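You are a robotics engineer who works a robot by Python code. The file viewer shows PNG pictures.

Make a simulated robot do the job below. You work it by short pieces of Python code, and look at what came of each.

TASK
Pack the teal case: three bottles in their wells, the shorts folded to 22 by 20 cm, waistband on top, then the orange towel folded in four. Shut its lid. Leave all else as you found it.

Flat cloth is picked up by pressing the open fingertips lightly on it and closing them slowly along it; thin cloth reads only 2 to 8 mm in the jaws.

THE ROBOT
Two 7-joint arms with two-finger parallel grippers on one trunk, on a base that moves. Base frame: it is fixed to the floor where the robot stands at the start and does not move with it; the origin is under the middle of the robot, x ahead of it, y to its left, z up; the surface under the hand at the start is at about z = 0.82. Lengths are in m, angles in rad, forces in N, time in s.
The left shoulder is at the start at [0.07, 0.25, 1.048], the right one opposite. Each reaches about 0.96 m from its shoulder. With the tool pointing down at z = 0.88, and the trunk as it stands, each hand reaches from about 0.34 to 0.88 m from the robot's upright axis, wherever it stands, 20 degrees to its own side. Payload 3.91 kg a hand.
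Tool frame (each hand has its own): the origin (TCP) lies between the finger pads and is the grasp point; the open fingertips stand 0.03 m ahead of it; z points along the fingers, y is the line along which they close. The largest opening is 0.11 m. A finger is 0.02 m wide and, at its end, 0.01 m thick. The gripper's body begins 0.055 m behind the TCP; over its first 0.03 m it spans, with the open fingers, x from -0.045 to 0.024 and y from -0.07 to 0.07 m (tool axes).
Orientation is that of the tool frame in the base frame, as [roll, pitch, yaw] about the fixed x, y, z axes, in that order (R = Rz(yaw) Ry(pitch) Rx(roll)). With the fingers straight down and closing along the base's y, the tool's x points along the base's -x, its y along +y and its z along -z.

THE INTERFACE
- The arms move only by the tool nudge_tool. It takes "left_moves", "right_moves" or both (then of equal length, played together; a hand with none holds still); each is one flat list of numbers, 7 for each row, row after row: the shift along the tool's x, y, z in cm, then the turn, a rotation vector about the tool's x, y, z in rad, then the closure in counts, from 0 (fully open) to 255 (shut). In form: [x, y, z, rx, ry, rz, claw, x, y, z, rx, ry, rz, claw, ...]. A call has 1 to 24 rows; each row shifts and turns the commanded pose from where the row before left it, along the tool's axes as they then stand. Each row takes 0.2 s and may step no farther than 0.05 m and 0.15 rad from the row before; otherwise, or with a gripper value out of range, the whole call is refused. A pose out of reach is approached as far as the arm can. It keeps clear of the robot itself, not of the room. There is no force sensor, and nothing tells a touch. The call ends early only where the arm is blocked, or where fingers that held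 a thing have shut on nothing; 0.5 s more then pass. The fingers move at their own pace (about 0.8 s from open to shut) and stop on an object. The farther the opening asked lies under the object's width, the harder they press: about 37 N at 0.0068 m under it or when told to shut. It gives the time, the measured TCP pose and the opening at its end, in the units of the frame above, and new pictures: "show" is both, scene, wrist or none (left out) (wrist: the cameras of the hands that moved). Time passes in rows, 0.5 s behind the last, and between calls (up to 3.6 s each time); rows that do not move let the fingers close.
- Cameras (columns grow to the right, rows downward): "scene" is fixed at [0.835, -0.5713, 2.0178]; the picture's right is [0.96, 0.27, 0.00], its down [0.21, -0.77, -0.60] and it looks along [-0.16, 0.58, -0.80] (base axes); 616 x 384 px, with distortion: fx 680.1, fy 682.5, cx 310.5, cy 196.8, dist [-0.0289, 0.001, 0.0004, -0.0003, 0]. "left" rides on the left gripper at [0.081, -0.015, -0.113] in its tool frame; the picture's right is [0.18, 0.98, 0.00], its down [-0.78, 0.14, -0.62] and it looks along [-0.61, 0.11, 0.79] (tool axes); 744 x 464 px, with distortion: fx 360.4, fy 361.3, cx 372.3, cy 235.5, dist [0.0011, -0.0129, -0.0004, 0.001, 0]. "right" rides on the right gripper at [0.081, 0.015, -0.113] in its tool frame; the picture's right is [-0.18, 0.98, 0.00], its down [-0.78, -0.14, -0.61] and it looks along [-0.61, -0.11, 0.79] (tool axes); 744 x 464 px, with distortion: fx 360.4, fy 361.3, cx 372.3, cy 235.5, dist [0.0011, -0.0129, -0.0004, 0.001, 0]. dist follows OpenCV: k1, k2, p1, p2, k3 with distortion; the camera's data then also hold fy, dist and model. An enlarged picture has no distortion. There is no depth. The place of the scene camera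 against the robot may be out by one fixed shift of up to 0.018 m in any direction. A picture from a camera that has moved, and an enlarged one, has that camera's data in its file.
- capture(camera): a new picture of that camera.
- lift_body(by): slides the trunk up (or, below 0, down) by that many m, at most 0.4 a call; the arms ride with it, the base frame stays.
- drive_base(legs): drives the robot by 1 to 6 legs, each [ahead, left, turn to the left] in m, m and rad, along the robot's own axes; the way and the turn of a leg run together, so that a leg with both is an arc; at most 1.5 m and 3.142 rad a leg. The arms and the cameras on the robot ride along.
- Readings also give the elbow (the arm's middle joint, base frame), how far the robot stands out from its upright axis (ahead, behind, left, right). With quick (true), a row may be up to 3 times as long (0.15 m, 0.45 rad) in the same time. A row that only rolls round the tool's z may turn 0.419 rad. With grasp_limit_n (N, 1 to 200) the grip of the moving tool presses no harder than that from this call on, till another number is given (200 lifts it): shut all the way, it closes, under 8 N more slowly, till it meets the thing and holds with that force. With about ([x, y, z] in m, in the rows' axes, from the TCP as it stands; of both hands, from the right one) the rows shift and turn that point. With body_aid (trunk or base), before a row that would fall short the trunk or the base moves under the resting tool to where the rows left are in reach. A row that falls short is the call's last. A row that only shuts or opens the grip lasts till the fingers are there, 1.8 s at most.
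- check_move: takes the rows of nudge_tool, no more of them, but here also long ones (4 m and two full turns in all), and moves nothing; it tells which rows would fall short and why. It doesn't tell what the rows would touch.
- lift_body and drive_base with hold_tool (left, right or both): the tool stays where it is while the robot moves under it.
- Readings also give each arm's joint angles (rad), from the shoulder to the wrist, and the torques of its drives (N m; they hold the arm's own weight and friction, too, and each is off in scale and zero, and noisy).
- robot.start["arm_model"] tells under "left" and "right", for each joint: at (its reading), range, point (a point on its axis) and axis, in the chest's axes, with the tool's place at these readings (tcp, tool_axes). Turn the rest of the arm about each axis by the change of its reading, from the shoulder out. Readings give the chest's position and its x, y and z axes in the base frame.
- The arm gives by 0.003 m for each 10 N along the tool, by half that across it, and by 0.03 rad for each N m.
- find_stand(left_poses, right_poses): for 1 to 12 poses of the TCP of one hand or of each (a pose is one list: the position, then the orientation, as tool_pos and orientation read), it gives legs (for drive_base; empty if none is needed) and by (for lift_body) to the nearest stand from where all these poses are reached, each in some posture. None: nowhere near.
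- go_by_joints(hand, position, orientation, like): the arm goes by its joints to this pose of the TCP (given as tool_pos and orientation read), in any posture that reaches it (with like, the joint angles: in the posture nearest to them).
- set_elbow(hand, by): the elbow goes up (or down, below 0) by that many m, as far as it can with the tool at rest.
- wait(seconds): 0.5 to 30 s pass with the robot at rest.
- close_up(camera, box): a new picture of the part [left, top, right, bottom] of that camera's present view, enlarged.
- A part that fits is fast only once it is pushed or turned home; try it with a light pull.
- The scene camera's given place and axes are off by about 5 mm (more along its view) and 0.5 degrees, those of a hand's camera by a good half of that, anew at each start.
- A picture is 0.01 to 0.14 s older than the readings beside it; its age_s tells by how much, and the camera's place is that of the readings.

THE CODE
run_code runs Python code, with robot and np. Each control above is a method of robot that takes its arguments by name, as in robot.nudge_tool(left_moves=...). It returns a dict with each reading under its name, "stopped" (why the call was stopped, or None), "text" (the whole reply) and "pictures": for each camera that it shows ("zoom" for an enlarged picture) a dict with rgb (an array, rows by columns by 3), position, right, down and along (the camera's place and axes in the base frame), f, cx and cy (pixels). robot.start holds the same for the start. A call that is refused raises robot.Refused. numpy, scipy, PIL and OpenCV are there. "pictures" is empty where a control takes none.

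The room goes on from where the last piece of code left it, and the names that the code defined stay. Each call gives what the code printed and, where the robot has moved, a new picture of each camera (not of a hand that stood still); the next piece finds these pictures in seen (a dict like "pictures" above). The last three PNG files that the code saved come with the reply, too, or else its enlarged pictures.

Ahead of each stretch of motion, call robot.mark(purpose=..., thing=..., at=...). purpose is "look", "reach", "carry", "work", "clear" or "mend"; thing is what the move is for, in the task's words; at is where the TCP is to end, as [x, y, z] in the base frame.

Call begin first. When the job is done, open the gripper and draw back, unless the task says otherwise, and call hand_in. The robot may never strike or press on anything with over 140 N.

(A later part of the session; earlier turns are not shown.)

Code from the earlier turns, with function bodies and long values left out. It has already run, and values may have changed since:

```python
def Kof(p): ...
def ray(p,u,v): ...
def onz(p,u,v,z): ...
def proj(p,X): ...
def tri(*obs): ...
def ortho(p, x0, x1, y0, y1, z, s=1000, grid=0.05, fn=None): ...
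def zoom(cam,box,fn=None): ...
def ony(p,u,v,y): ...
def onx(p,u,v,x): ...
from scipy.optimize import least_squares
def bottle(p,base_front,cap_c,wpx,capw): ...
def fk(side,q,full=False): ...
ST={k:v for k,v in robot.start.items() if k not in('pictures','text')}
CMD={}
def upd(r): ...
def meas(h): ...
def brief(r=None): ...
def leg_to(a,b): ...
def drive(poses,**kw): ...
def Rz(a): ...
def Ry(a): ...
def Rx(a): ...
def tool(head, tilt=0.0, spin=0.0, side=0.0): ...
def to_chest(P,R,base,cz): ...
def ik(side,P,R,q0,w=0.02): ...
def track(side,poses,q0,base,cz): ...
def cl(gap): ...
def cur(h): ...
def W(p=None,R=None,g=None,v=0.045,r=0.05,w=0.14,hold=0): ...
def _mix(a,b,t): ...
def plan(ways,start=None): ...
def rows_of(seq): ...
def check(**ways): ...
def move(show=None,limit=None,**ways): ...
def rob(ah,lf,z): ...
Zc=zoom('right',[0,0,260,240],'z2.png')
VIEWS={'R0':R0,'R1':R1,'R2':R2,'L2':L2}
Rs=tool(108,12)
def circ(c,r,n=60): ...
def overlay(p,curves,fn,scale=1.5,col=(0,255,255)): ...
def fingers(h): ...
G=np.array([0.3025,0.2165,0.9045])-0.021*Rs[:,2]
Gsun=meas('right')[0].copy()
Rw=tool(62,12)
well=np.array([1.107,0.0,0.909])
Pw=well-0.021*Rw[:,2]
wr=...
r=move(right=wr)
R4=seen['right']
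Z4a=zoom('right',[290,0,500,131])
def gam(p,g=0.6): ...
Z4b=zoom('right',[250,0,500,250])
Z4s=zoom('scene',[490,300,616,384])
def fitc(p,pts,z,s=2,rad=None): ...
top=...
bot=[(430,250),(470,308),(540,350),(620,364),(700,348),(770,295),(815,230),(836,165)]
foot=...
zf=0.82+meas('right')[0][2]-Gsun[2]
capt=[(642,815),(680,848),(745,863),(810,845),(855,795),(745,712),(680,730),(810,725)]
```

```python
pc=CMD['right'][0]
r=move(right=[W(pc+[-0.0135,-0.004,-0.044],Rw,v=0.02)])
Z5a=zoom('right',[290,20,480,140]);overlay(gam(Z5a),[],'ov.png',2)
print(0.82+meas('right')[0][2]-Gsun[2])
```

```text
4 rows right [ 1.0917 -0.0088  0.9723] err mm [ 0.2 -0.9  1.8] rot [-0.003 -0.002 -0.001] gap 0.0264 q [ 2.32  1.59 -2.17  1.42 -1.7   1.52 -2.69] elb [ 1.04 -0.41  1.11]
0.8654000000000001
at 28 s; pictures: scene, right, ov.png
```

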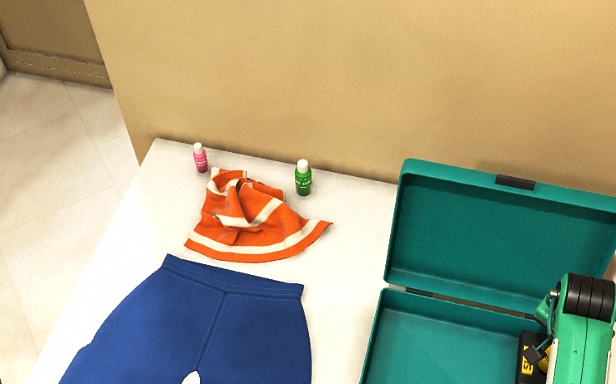

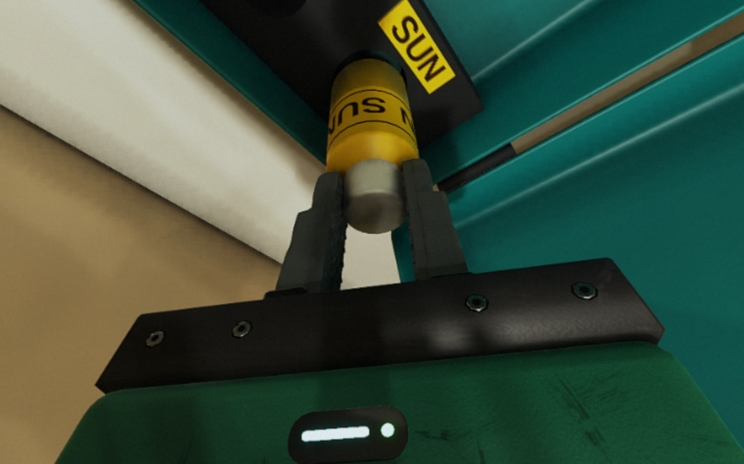

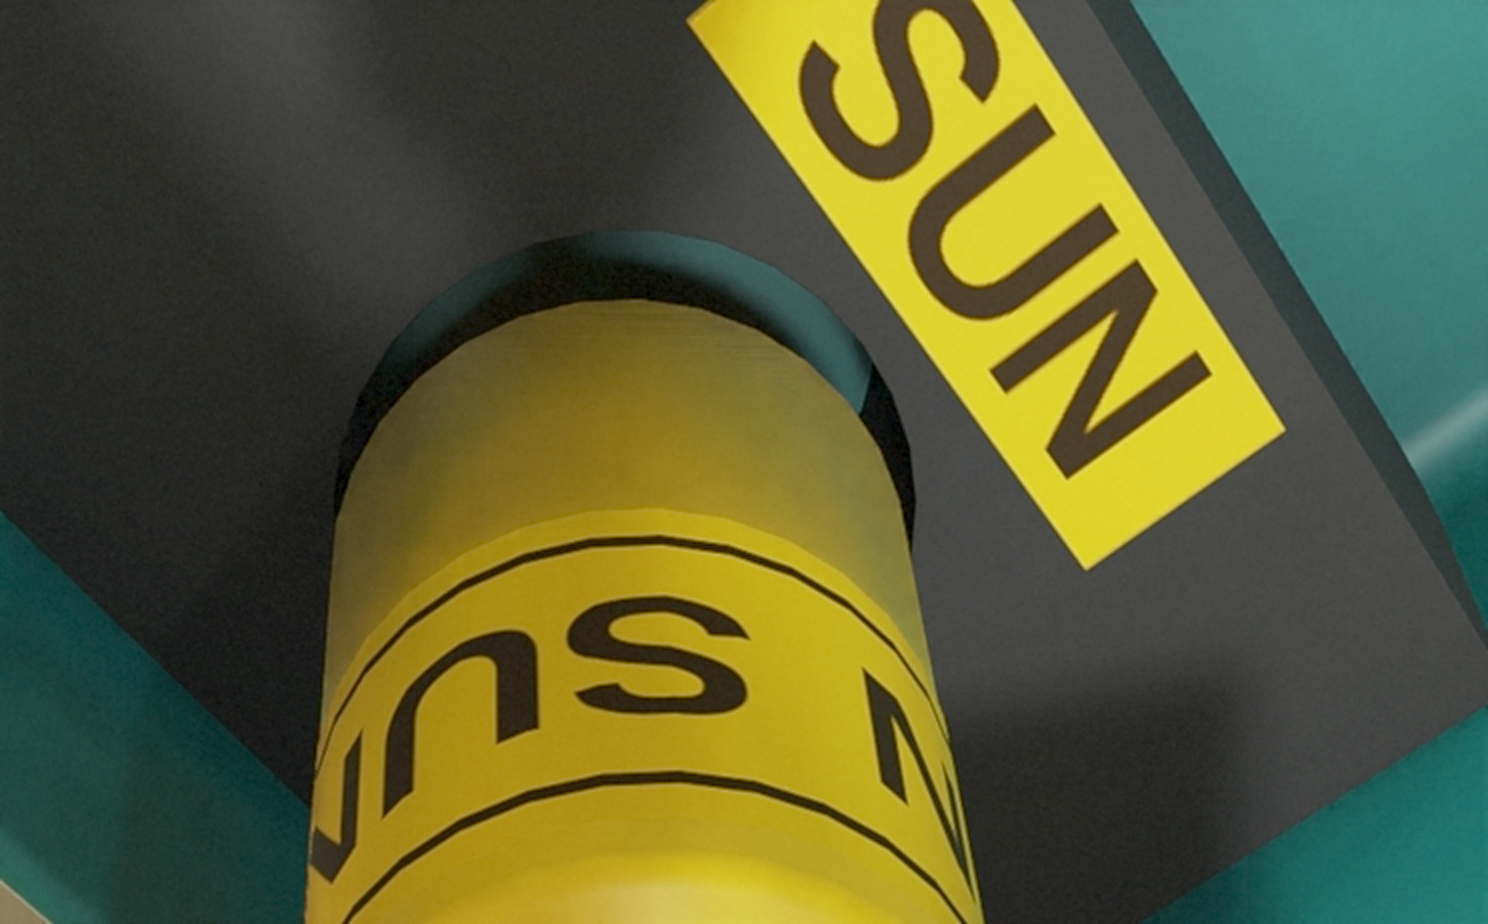

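```python
R5=seen['right'];VIEWS['R5']=R5
top=[(335,480),(350,415),(385,352),(435,298),(497,258),(565,236),(640,230),(715,240),(785,270),(840,320),(885,385),(910,450),(915,510)]
foot=[(335,520),(347,478),(400,395),(470,340),(520,315),(575,300),(640,299),(700,311),(755,335),(805,368),(860,420),(890,470)]
for z in(0.855,0.858,0.861):print('top',z,fitc(Z5a,top,z))
for z in(0.865,0.868,0.871):print('foot',z,fitc(Z5a,foot,z))
print(tri((Z5a,1285/2,430/2),(Z4a,1189/2,180/2)),tri((Z5a,1087/2,570/2),(Z4a,1021/2,309/2)),tri((Z5a,1285/2,430/2),(Zc,117.5,340)))
```

```text
top 0.855 (array([ 1.0923, -0.0013,  0.023 ]), 0.0002)
top 0.858 (array([ 1.0914, -0.0026,  0.0226]), 0.0002)
top 0.861 (array([ 1.0905, -0.0039,  0.0223]), 0.0002)
foot 0.865 (array([ 1.0929, -0.0019,  0.0222]), 0.0003)
foot 0.868 (array([ 1.092 , -0.0032,  0.0218]), 0.0003)
foot 0.871 (array([ 1.091 , -0.0046,  0.0215]), 0.0003)
(array([1.04749002, 0.02483921, 0.85488547]), [9.719790838575755e-05, 9.719790838630698e-05]) (array([1.06541815, 0.02461513, 0.85551591]), [5.724284462422206e-05, 5.7242844624338553e-05]) (array([1.04711366, 0.02194734, 0.85999376]), [1.427393580962735e-05, 1.4273935809584069e-05])
at 28 s; pictures: none, as the robot has not moved
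```

```python
pc=CMD['right'][0]
print(ST['right_joint torques'])
r=move(right=[W(pc+[-0.0003,0.0008,-0.016],Rw,v=0.007,r=0.005),W(pc+[-0.0003,0.0008,-0.041],Rw,v=0.012)])
print(ST['right_joint torques'],0.82+meas('right')[0][2]-Gsun[2])
Z6a=zoom('right',[250,0,500,250]);overlay(gam(Z6a),[],'ov.png',1.5)
```

```text
[12.25, -15.14, 15.49, 0.43, -0.15, -0.57, 0.13]
6 rows right [ 1.0917 -0.0078  0.931 ] err mm [ 0.5 -0.7  1.5] rot [-0.003 -0.002 -0.001] gap 0.0264 q [ 2.24  1.6  -2.2   1.43 -1.69  1.42 -2.68] elb [ 1.04 -0.41  1.11]
[13.77, -13.82, 16.41, 1.18, -0.31, -0.41, 0.15] 0.8240999999999999
at 30 s; pictures: scene, right, ov.png
```

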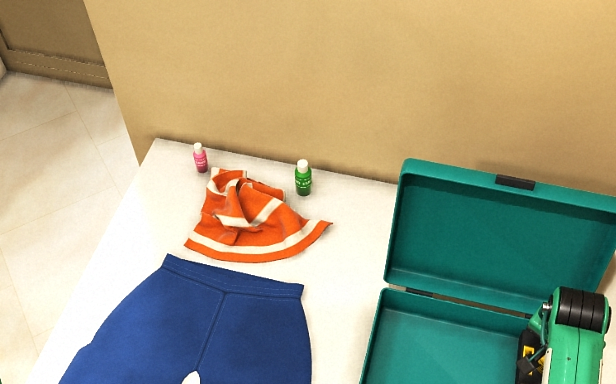

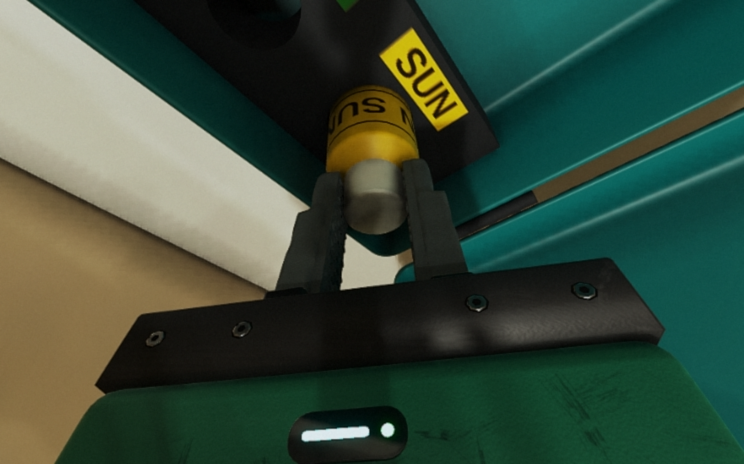

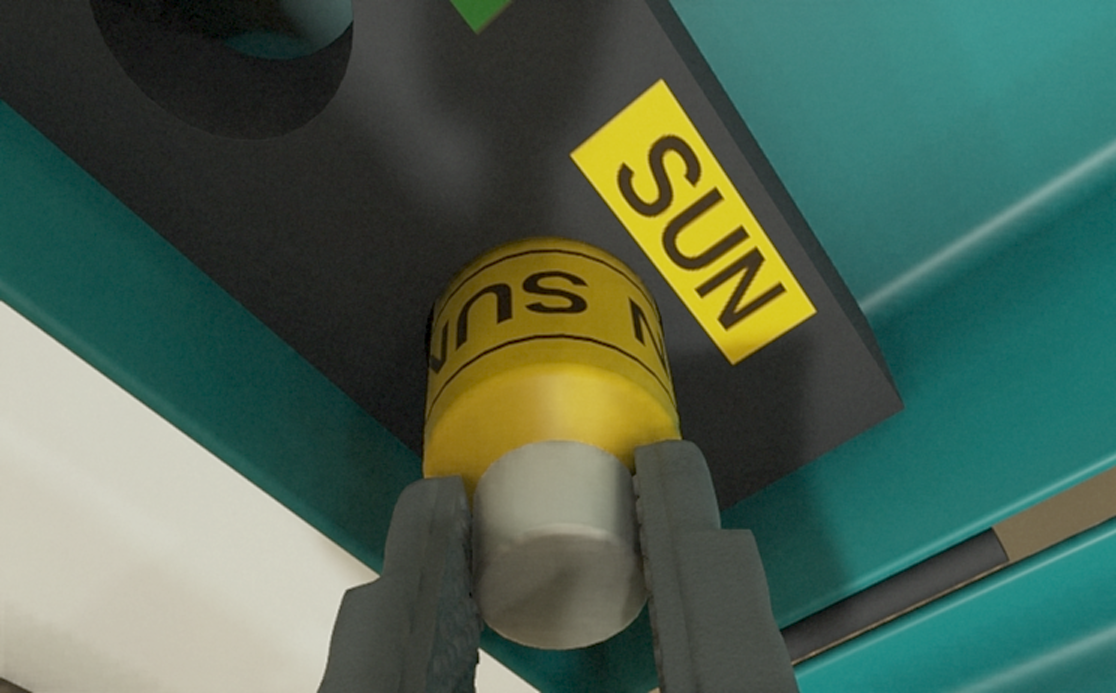

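```python
VIEWS['R6']=seen['right']
print('hair well',fitc(Z6a,[(90,10),(110,60),(160,110),(230,137),(290,133),(335,95),(353,30)],0.856,s=1.5))
pc=CMD['right'][0]
Rh=tool(95,14)
Gh=np.array([0.560,0.293,0.9005])-0.021*Rh[:,2]; pre=Gh-0.05*Rh[:,2]
robot.mark(purpose='clear',thing='SUN bottle',at=(pc+[0,0,0.06]).tolist())
wr=[W(pc+[0,0,-0.001],g=0.05,r=0,hold=2),W(pc+[-0.01,-0.015,0.08],Rw,v=0.03,r=0.04),W([0.95,-0.08,1.04],tool(70,12),r=0.15),W([0.63,-0.03,1.04],tool(90,14),r=0.15),W(pre+[0,-0.04,0.04],Rh,r=0.04),W(pre,Rh,v=0.03)]
check(right=wr)
robot.mark(purpose='reach',thing='HAIR bottle',at=Gh.tolist())
r=move(right=wr)
Z7a=zoom('right',[250,20,500,250])
overlay(Z7a,fingers('right')+[circ([0.560,0.293,0.911],0.011),circ([0.560,0.293,0.82],0.018)],'ov.png',2)
```

```text
hair well (array([ 1.093 , -0.0771,  0.0192]), 0.0004)
25 rows; every row is in reach
25 rows right [0.5603 0.2747 0.9711] err mm [-1.2 -1.2  1.7] rot [ 0.001  0.004 -0.003] gap 0.0504 q [ 1.79  0.44 -1.93  0.92 -1.37  1.27 -2.64] elb [ 0.75 -0.1   1.18]
at 37 s; pictures: scene, right, ov.png
```

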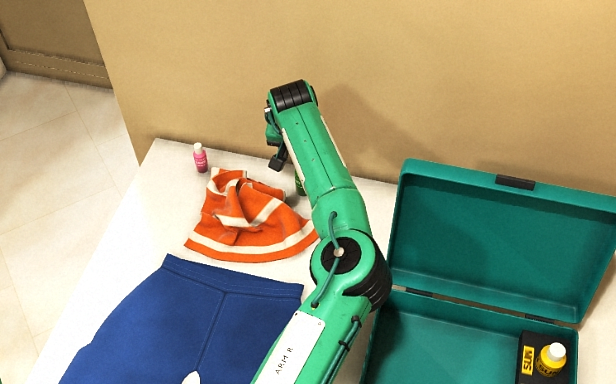

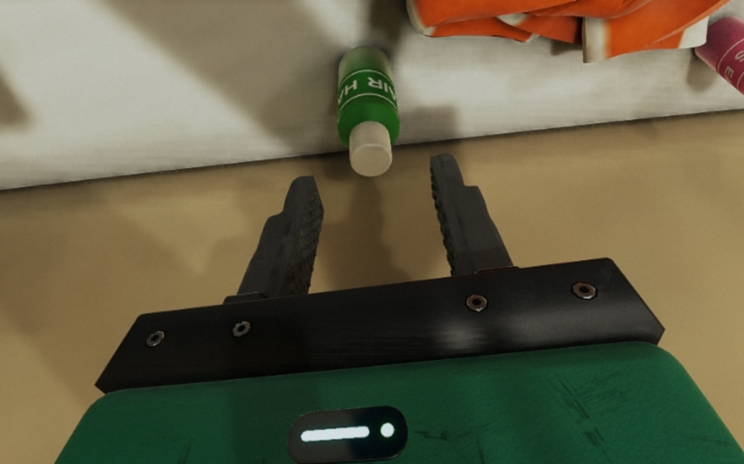

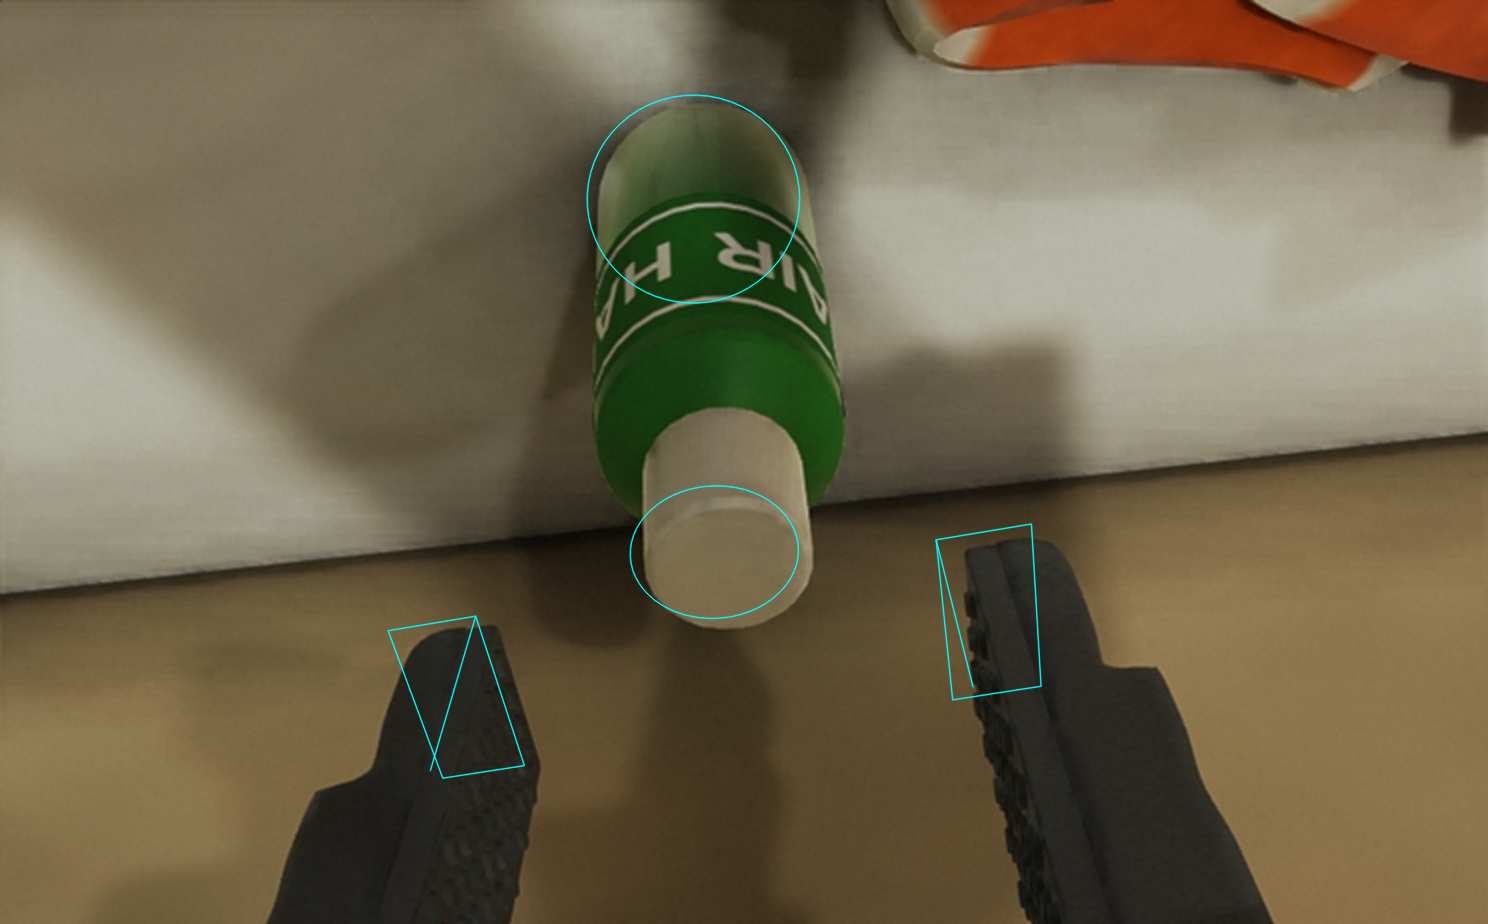

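```python
VIEWS['R7']=seen['right']
G=np.array([0.5622,0.2942,0.8995])-0.021*Rh[:,2]
r=move(limit=20,right=[W(G,Rh,g=0.045,v=0.02,r=0),W(g=0,hold=1)])
assert 0.018<ST['right_finger_gap']<0.025
Ghair=meas('right')[0].copy()
Rw=tool(60,14)
Pw=np.array([1.0948,-0.0788,0])-0.021*Rw[:,2];Pw[2]=Ghair[2]+0.048-0.0016
wr=[W(G+[0,-0.01,0.13],Rh,v=0.035,r=0.06),W([0.64,-0.05,1.06],tool(88,14),r=0.15),W([0.98,-0.10,1.05],tool(66,14),r=0.1),W(Pw+[0,0,0.06],Rw,r=0.035),W(Pw,Rw,v=0.025)]
check(right=wr)
robot.mark(purpose='carry',thing='HAIR bottle',at=(Pw-[0,0,0.044]).tolist())
r=move(right=wr)
Z8a=zoom('right',[290,20,480,140]);overlay(gam(Z8a),[],'ov.png',2)
print(0.82+meas('right')[0][2]-Ghair[2])
```

```text
5 rows right [0.5623 0.2884 0.9234] err mm [-0.3 -0.7  3.5] rot [-0.003  0.    -0.001] gap 0.0216 q [ 1.71  0.4  -1.92  0.83 -1.38  1.22 -2.68] elb [ 0.73 -0.09  1.15]
24 rows; every row is in reach
24 rows right [ 1.0931 -0.0847  0.9723] err mm [ 0.8 -1.5  2.5] rot [-0.001 -0.     0.001] gap 0.0215 q [ 2.32  1.82 -2.    1.65 -1.84  1.66 -2.67] elb [ 1.04 -0.48  1.05]
0.8689
at 45 s; pictures: scene, right, ov.png
```

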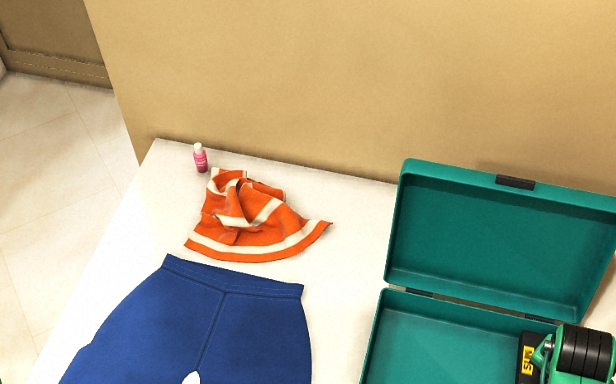

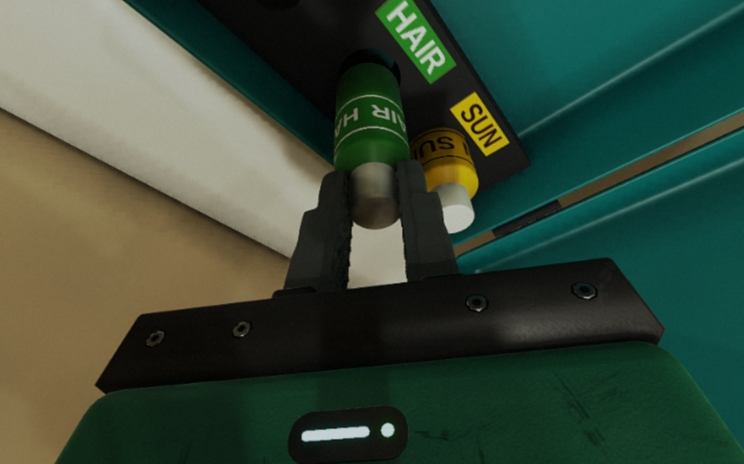

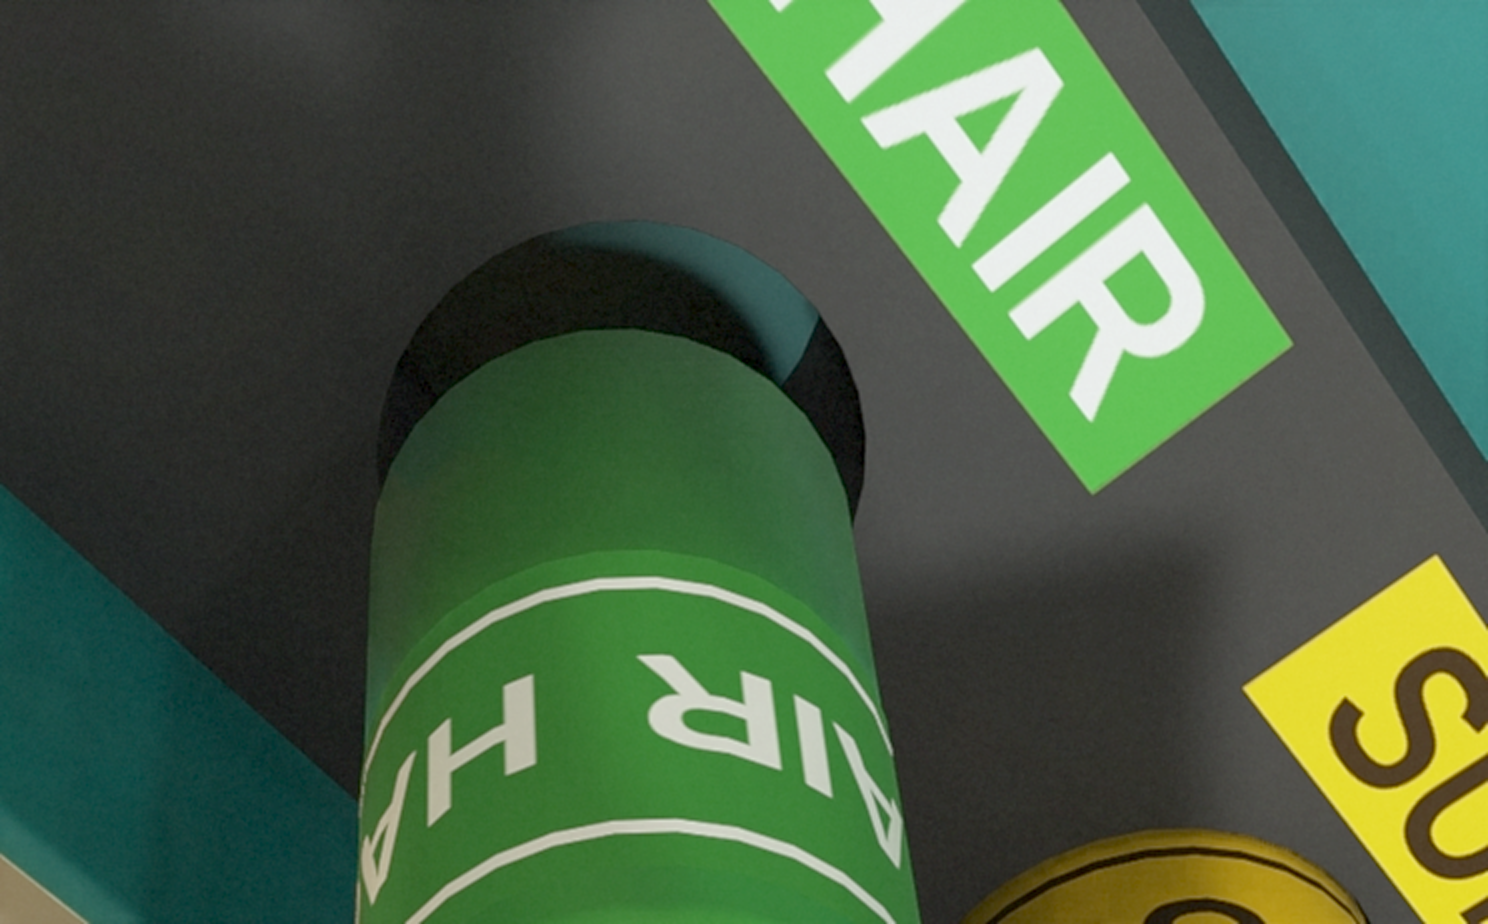

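```python
VIEWS['R8']=seen['right']
top=[(378,470),(381,420),(397,362),(432,308),(482,263),(543,233),(610,220),(680,224),(742,244),(797,283),(838,337),(861,397),(865,460)]
foot=[(376,510),(390,462),(420,417),(467,372),(520,345),(575,330),(635,329),(690,338),(742,358),(785,388),(822,432),(845,485)]
a,e=fitc(Z8a,top,0.856);b,e2=fitc(Z8a,foot,0.8689+0.002);print(a,e,b,e2)
d=a[:2]-b[:2];print(d)
assert np.linalg.norm(d)<0.004
pc=CMD['right'][0]+[d[0],d[1],0]
r=move(right=[W(pc+[0,0,-0.004],Rw,v=0.007,r=0.002),W(pc+[0,0,-0.02],Rw,v=0.007,r=0.005),W(pc+[0,0,-0.044],Rw,v=0.012)])
print(0.82+meas('right')[0][2]-Ghair[2])
Z9a=zoom('right',[170,0,520,250]);overlay(gam(Z9a),[],'ov.png',1.5)
```

```text
[ 1.0921 -0.0774  0.0189] 0.0001 [ 1.0928 -0.0785  0.018 ] 0.0001
[-0.0007  0.0011]
6 rows right [ 1.0921 -0.0836  0.9278] err mm [ 0.5 -1.5  2. ] rot [-0.002  0.001  0.001] gap 0.0215 q [ 2.3   1.84 -2.08  1.65 -1.85  1.56 -2.66] elb [ 1.04 -0.49  1.04]
0.8243999999999998
at 47 s; pictures: scene, right, ov.png
```

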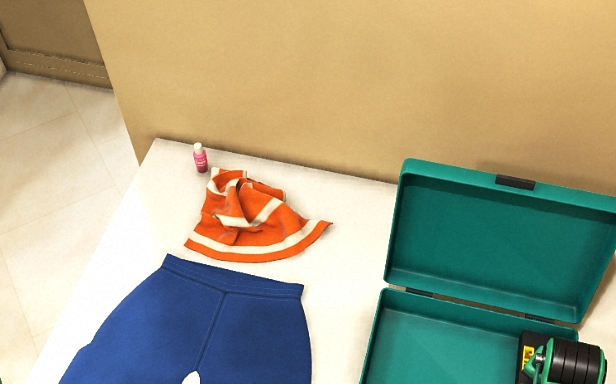

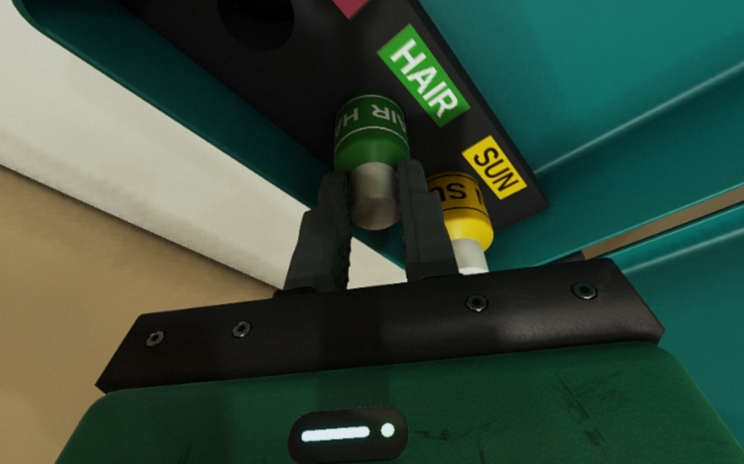

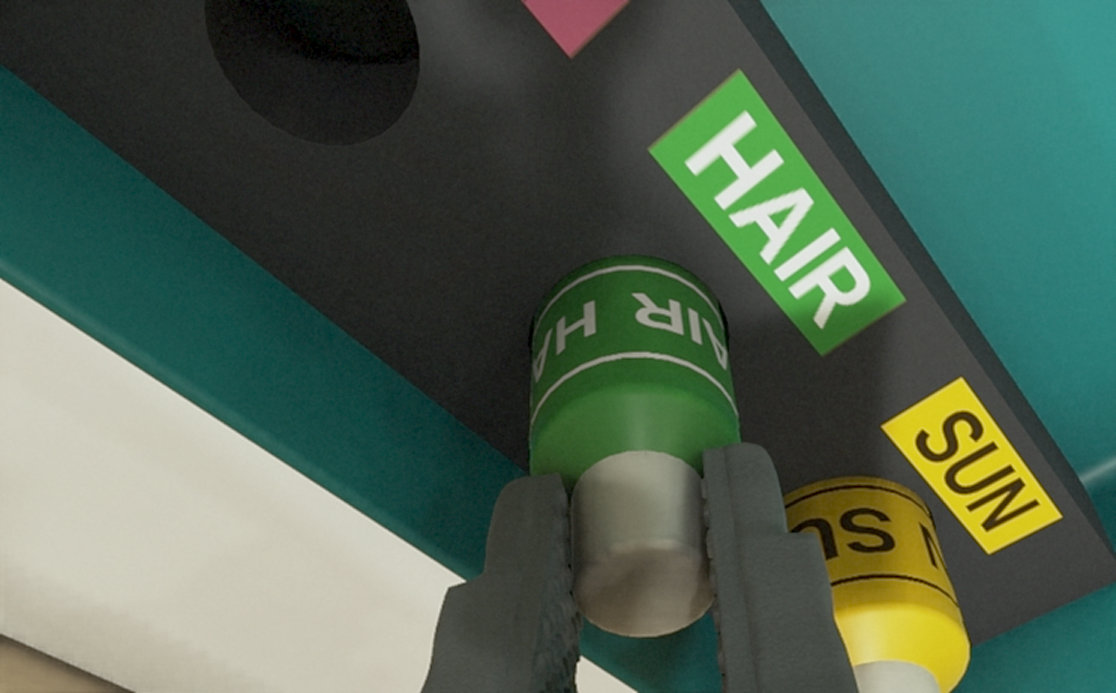

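```python
VIEWS['R9']=seen['right']
print('ears well',fitc(Z9a,[(205,10),(213,55),(245,105),(295,138),(345,145),(390,125),(415,85),(420,45),(408,3)],0.856,s=1.5))
pc=CMD['right'][0]
Re=tool(110,25)
Ge=np.array([0.3215,0.2935,0.8895])-0.022*Re[:,2]; pre=Ge-0.05*Re[:,2]
robot.mark(purpose='clear',thing='HAIR bottle',at=(pc+[0,0,0.06]).tolist())
wr=[W(pc+[0,0,-0.001],g=0.044,r=0,hold=2),W(pc+[-0.01,-0.01,0.08],Rw,v=0.03,r=0.04),W([0.95,-0.10,1.03],tool(68,15),r=0.15),W([0.55,-0.02,1.04],tool(98,22),r=0.2),W(pre+[0.02,-0.04,0.04],Re,r=0.04),W(pre,Re,v=0.03)]
check(right=wr)
robot.mark(purpose='reach',thing='EARS bottle',at=Ge.tolist())
r=move(right=wr)
Z10=zoom('right',[250,20,500,250])
overlay(Z10,fingers('right')+[circ([0.321,0.293,0.899],0.0087),circ([0.321,0.293,0.82],0.014)],'ov.png',2)
```

```text
ears well (array([ 1.0932, -0.1474,  0.015 ]), 0.0003)
28 rows; every row is in reach
28 rows right [0.3327 0.2639 0.9564] err mm [ 0.8 -1.   1.6] rot [-0.002 -0.002 -0.001] gap 0.0445 q [ 1.73  0.11 -1.87  0.84 -1.49  1.08 -2.6 ] elb [ 0.62 -0.08  1.16]
at 54 s; pictures: scene, right, ov.png
```

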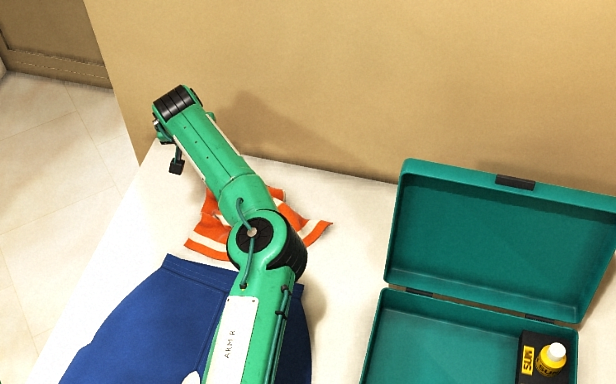

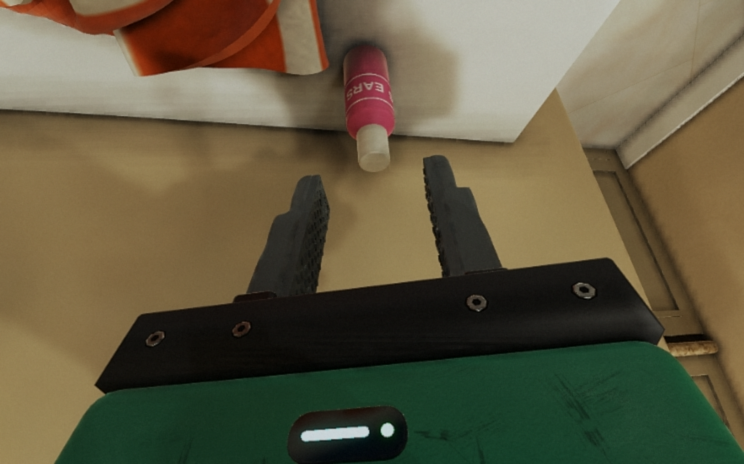

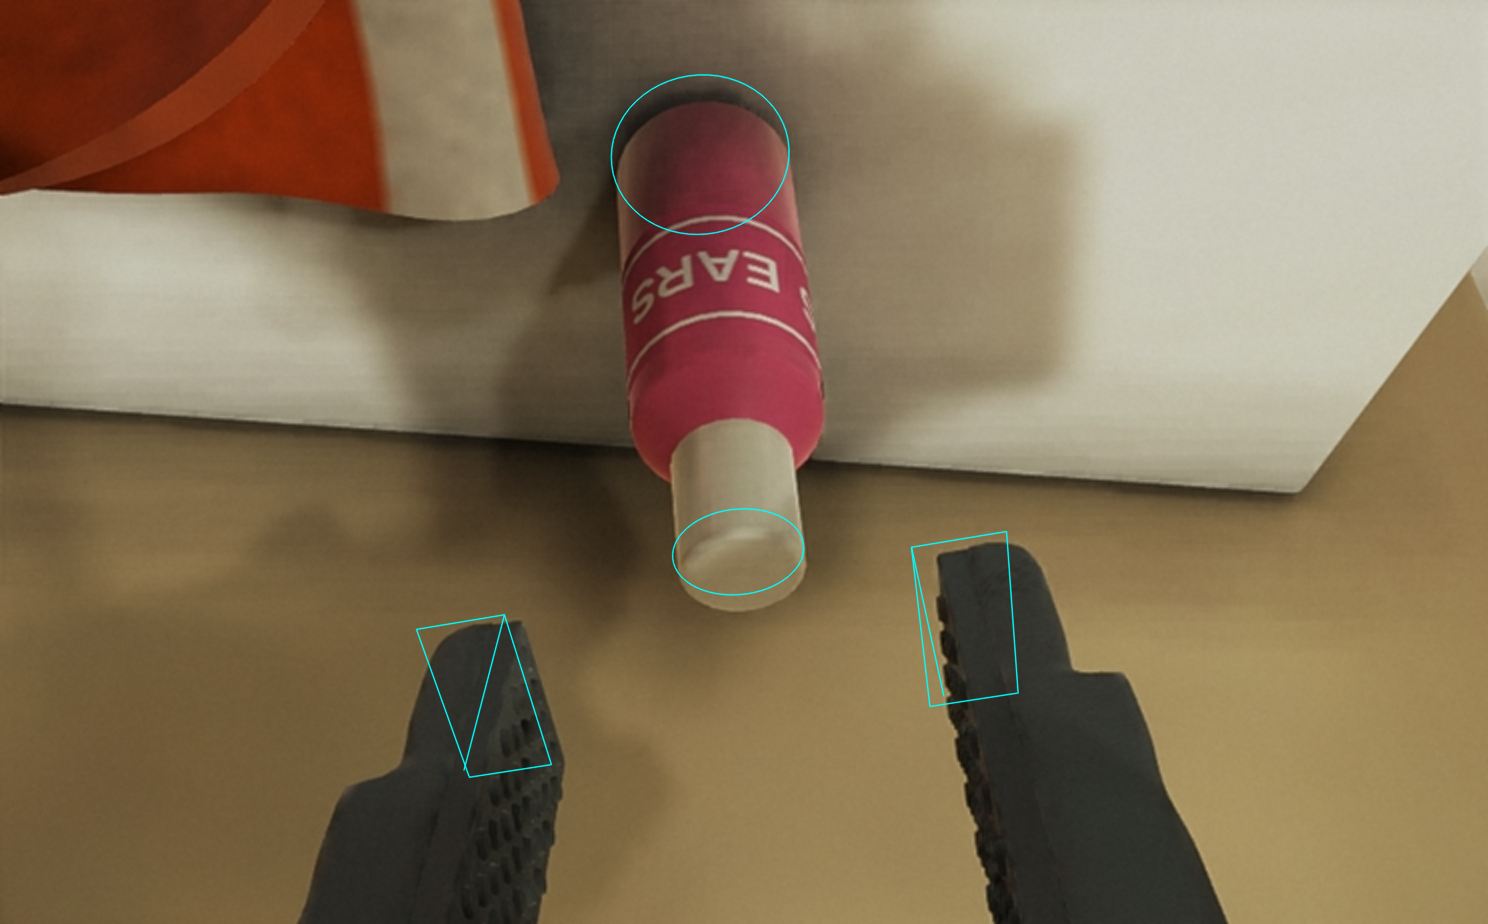

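```python
VIEWS['R10']=seen['right']
G=np.array([0.3224,0.2958,0.8900])-0.023*Re[:,2]
r=move(limit=20,right=[W(G,Re,g=0.04,v=0.02,r=0),W(g=0,hold=1)])
assert 0.014<ST['right_finger_gap']<0.02
Gears=meas('right')[0].copy()
Rw=tool(55,25)
Pw=np.array([1.0938,-0.1488,0])-0.023*Rw[:,2];Pw[2]=Gears[2]+0.048-0.002
wr=[W(G+[0.005,-0.02,0.13],Re,v=0.035,r=0.06),W([0.60,-0.06,1.05],tool(90,25),r=0.2),W([0.98,-0.16,1.04],tool(62,25),r=0.1),W(Pw+[0,0,0.06],Rw,r=0.035),W(Pw,Rw,v=0.025)]
check(right=wr)
robot.mark(purpose='carry',thing='EARS bottle',at=(Pw-[0,0,0.044]).tolist())
r=move(right=wr)
Z11=zoom('right',[290,10,480,130]);overlay(gam(Z11),[],'ov.png',2)
print(0.82+meas('right')[0][2]-Gears[2])
```

```text
5 rows right [0.3262 0.285  0.9122] err mm [ 0.5 -1.7  1.4] rot [-0.002  0.001 -0.001] gap 0.0162 q [ 1.64  0.03 -1.86  0.66 -1.48  1.04 -2.7 ] elb [ 0.59 -0.08  1.13]
27 rows; every row is in reach
27 rows right [ 1.0888 -0.1584  0.9603] err mm [ 0.6 -1.6  2.1] rot [-0.003 -0.002 -0.002] gap 0.0162 q [ 2.11  2.07 -1.79  1.93 -1.96  1.54 -2.57] elb [ 1.02 -0.58  1.02]
0.8681
at 64 s; pictures: scene, right, ov.png
```

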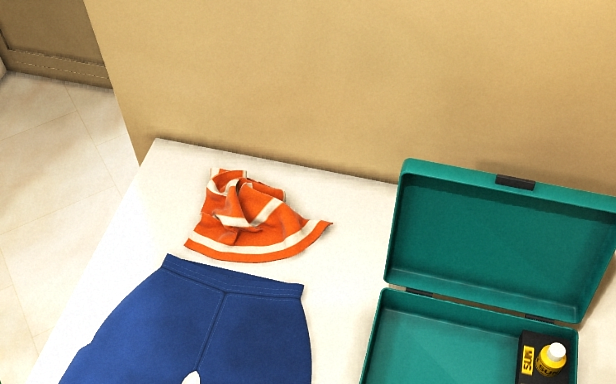

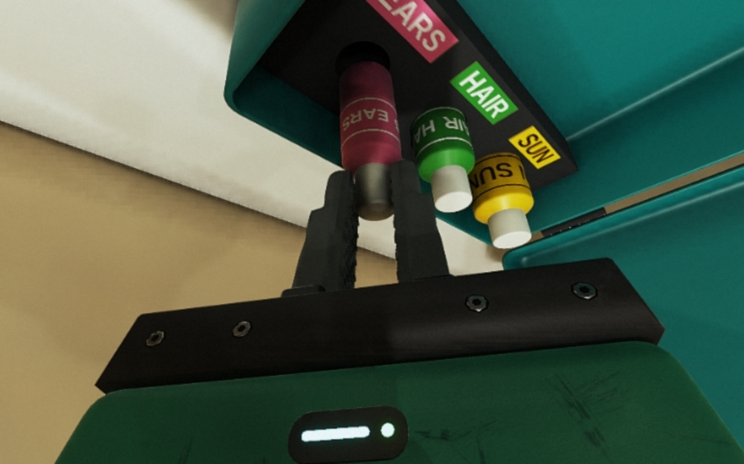

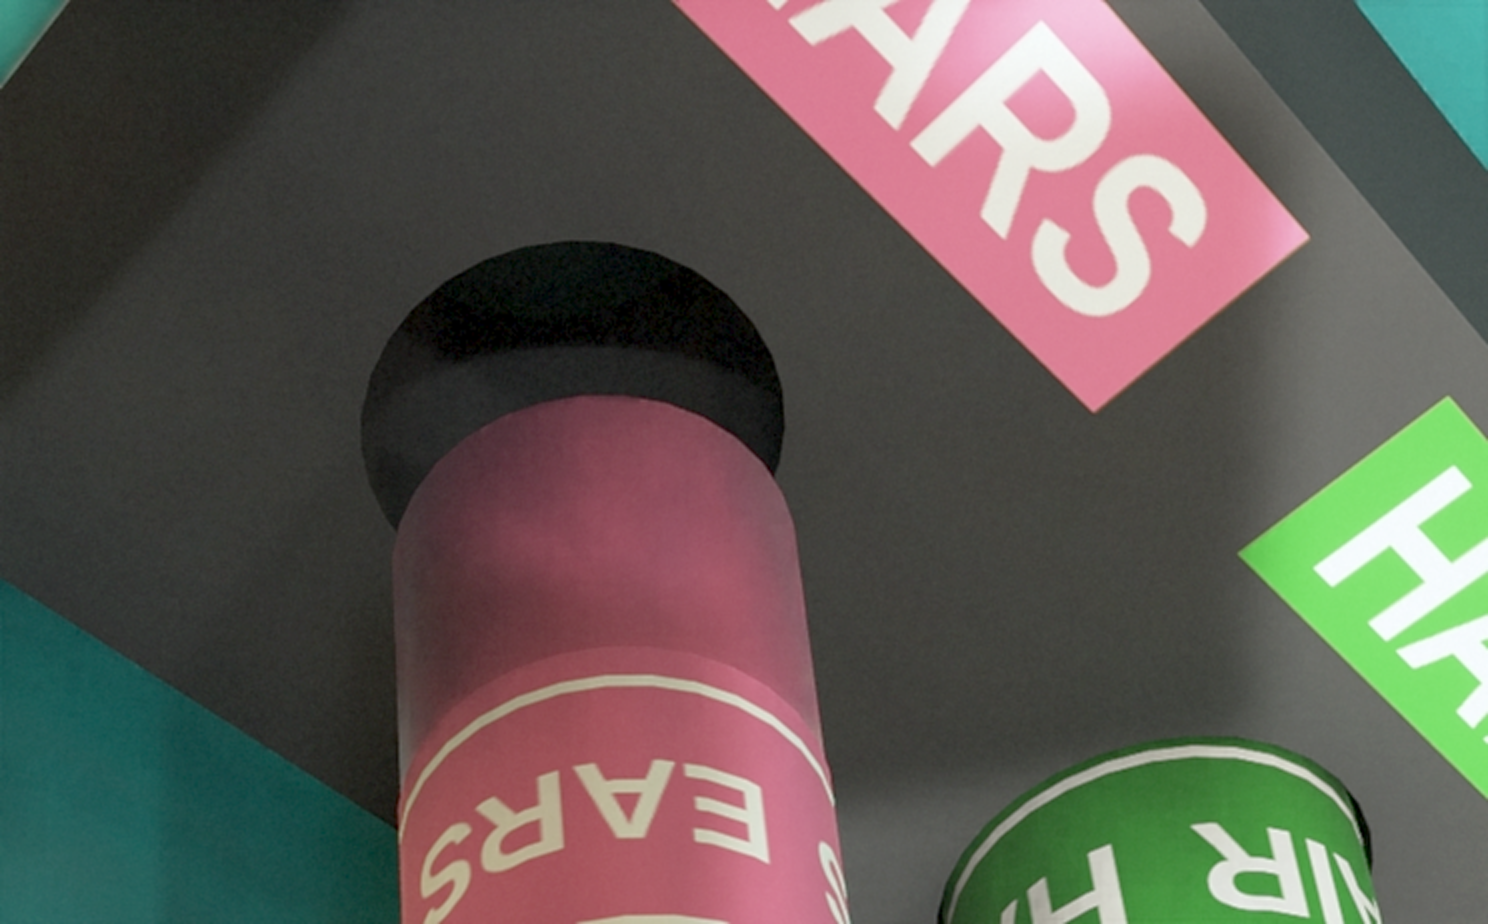

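```python
VIEWS['R11']=seen['right']
top=[(395,528),(370,478),(361,425),(372,375),(402,325),(450,280),(505,253),(560,241),(612,242),(670,258),(720,290),(760,335),(780,385),(783,435)]
foot=[(394,560),(402,515),(428,470),(470,432),(520,406),(575,395),(630,396),(685,408),(732,434),(770,472),(792,515)]
a,e=fitc(Z11,top,0.856);b,e2=fitc(Z11,foot,0.8681+0.002);print(a,e,b,e2)
d=a[:2]-b[:2];print(d)
assert np.linalg.norm(d)<0.004
pc=CMD['right'][0]+[d[0],d[1],0]
r=move(right=[W(pc+[0,0,-0.004],Rw,v=0.007,r=0.002),W(pc+[0,0,-0.02],Rw,v=0.007,r=0.005),W(pc+[0,0,-0.0435],Rw,v=0.012)])
print(0.82+meas('right')[0][2]-Gears[2])
Z12=zoom('right',[250,20,600,270]);overlay(gam(Z12),[],'ov.png',1.5)
```

```text
[ 1.0928 -0.1482  0.0149] 0.0001 [ 1.0922 -0.148   0.0138] 0.0001
[ 0.0006 -0.0002]
6 rows right [ 1.0896 -0.1586  0.9165] err mm [ 0.8 -1.6  1.8] rot [-0.003 -0.002 -0.002] gap 0.0162 q [ 2.08  2.09 -1.88  1.93 -2.    1.43 -2.56] elb [ 1.02 -0.59  1.01]
0.8242999999999999
at 65 s; pictures: scene, right, ov.png
```

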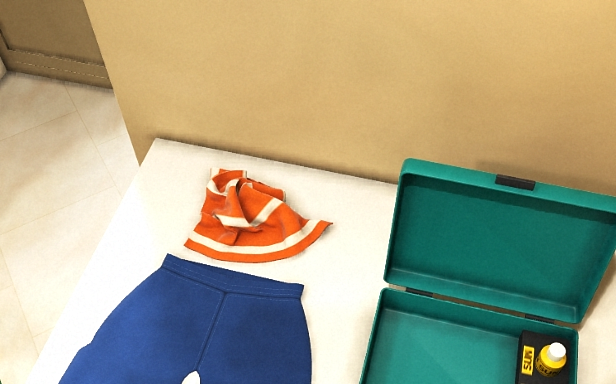

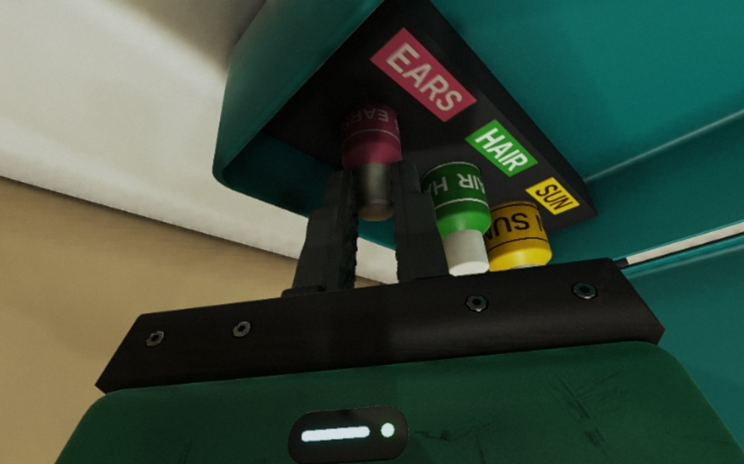

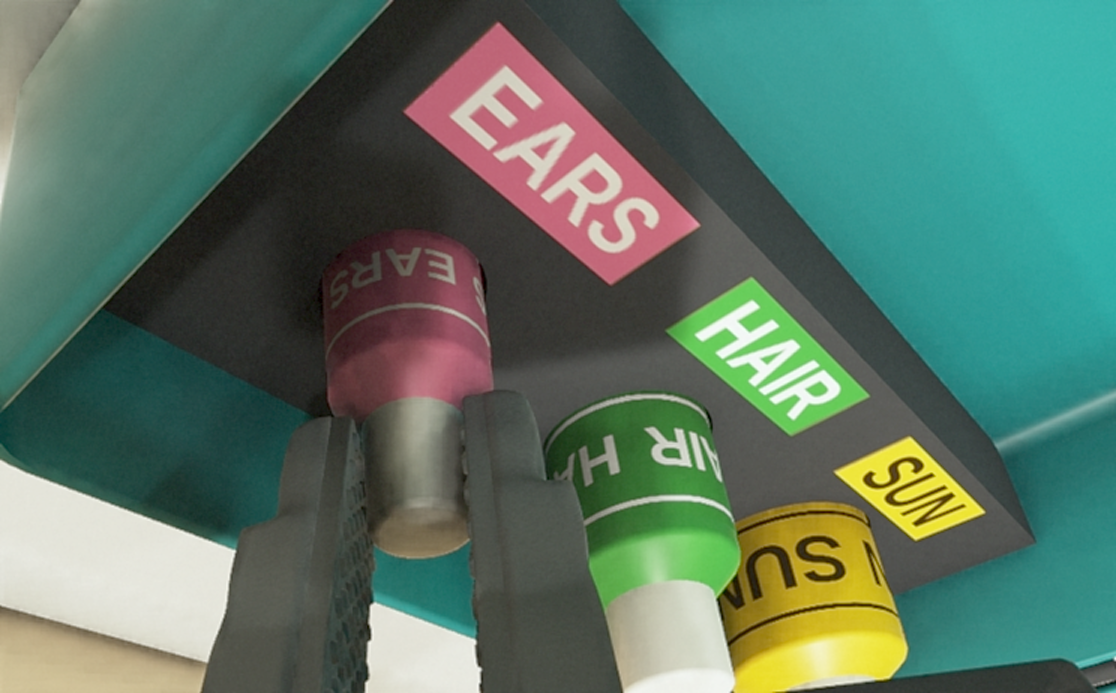

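```python
VIEWS['R12']=seen['right']
ZS1=zoom('scene',[50,235,330,384]);overlay(gam(ZS1,0.7),[],'ov.png',2.4)
ZL1=zoom('left',[0,0,260,330]);overlay(gam(ZL1,0.7),[],'ov2.png',1.6)
ZS2=zoom('scene',[140,230,240,293]);overlay(gam(ZS2,0.6),[],'ov3.png',2)
```

```text
at 65 s; pictures: ov.png, ov2.png, ov3.png
```

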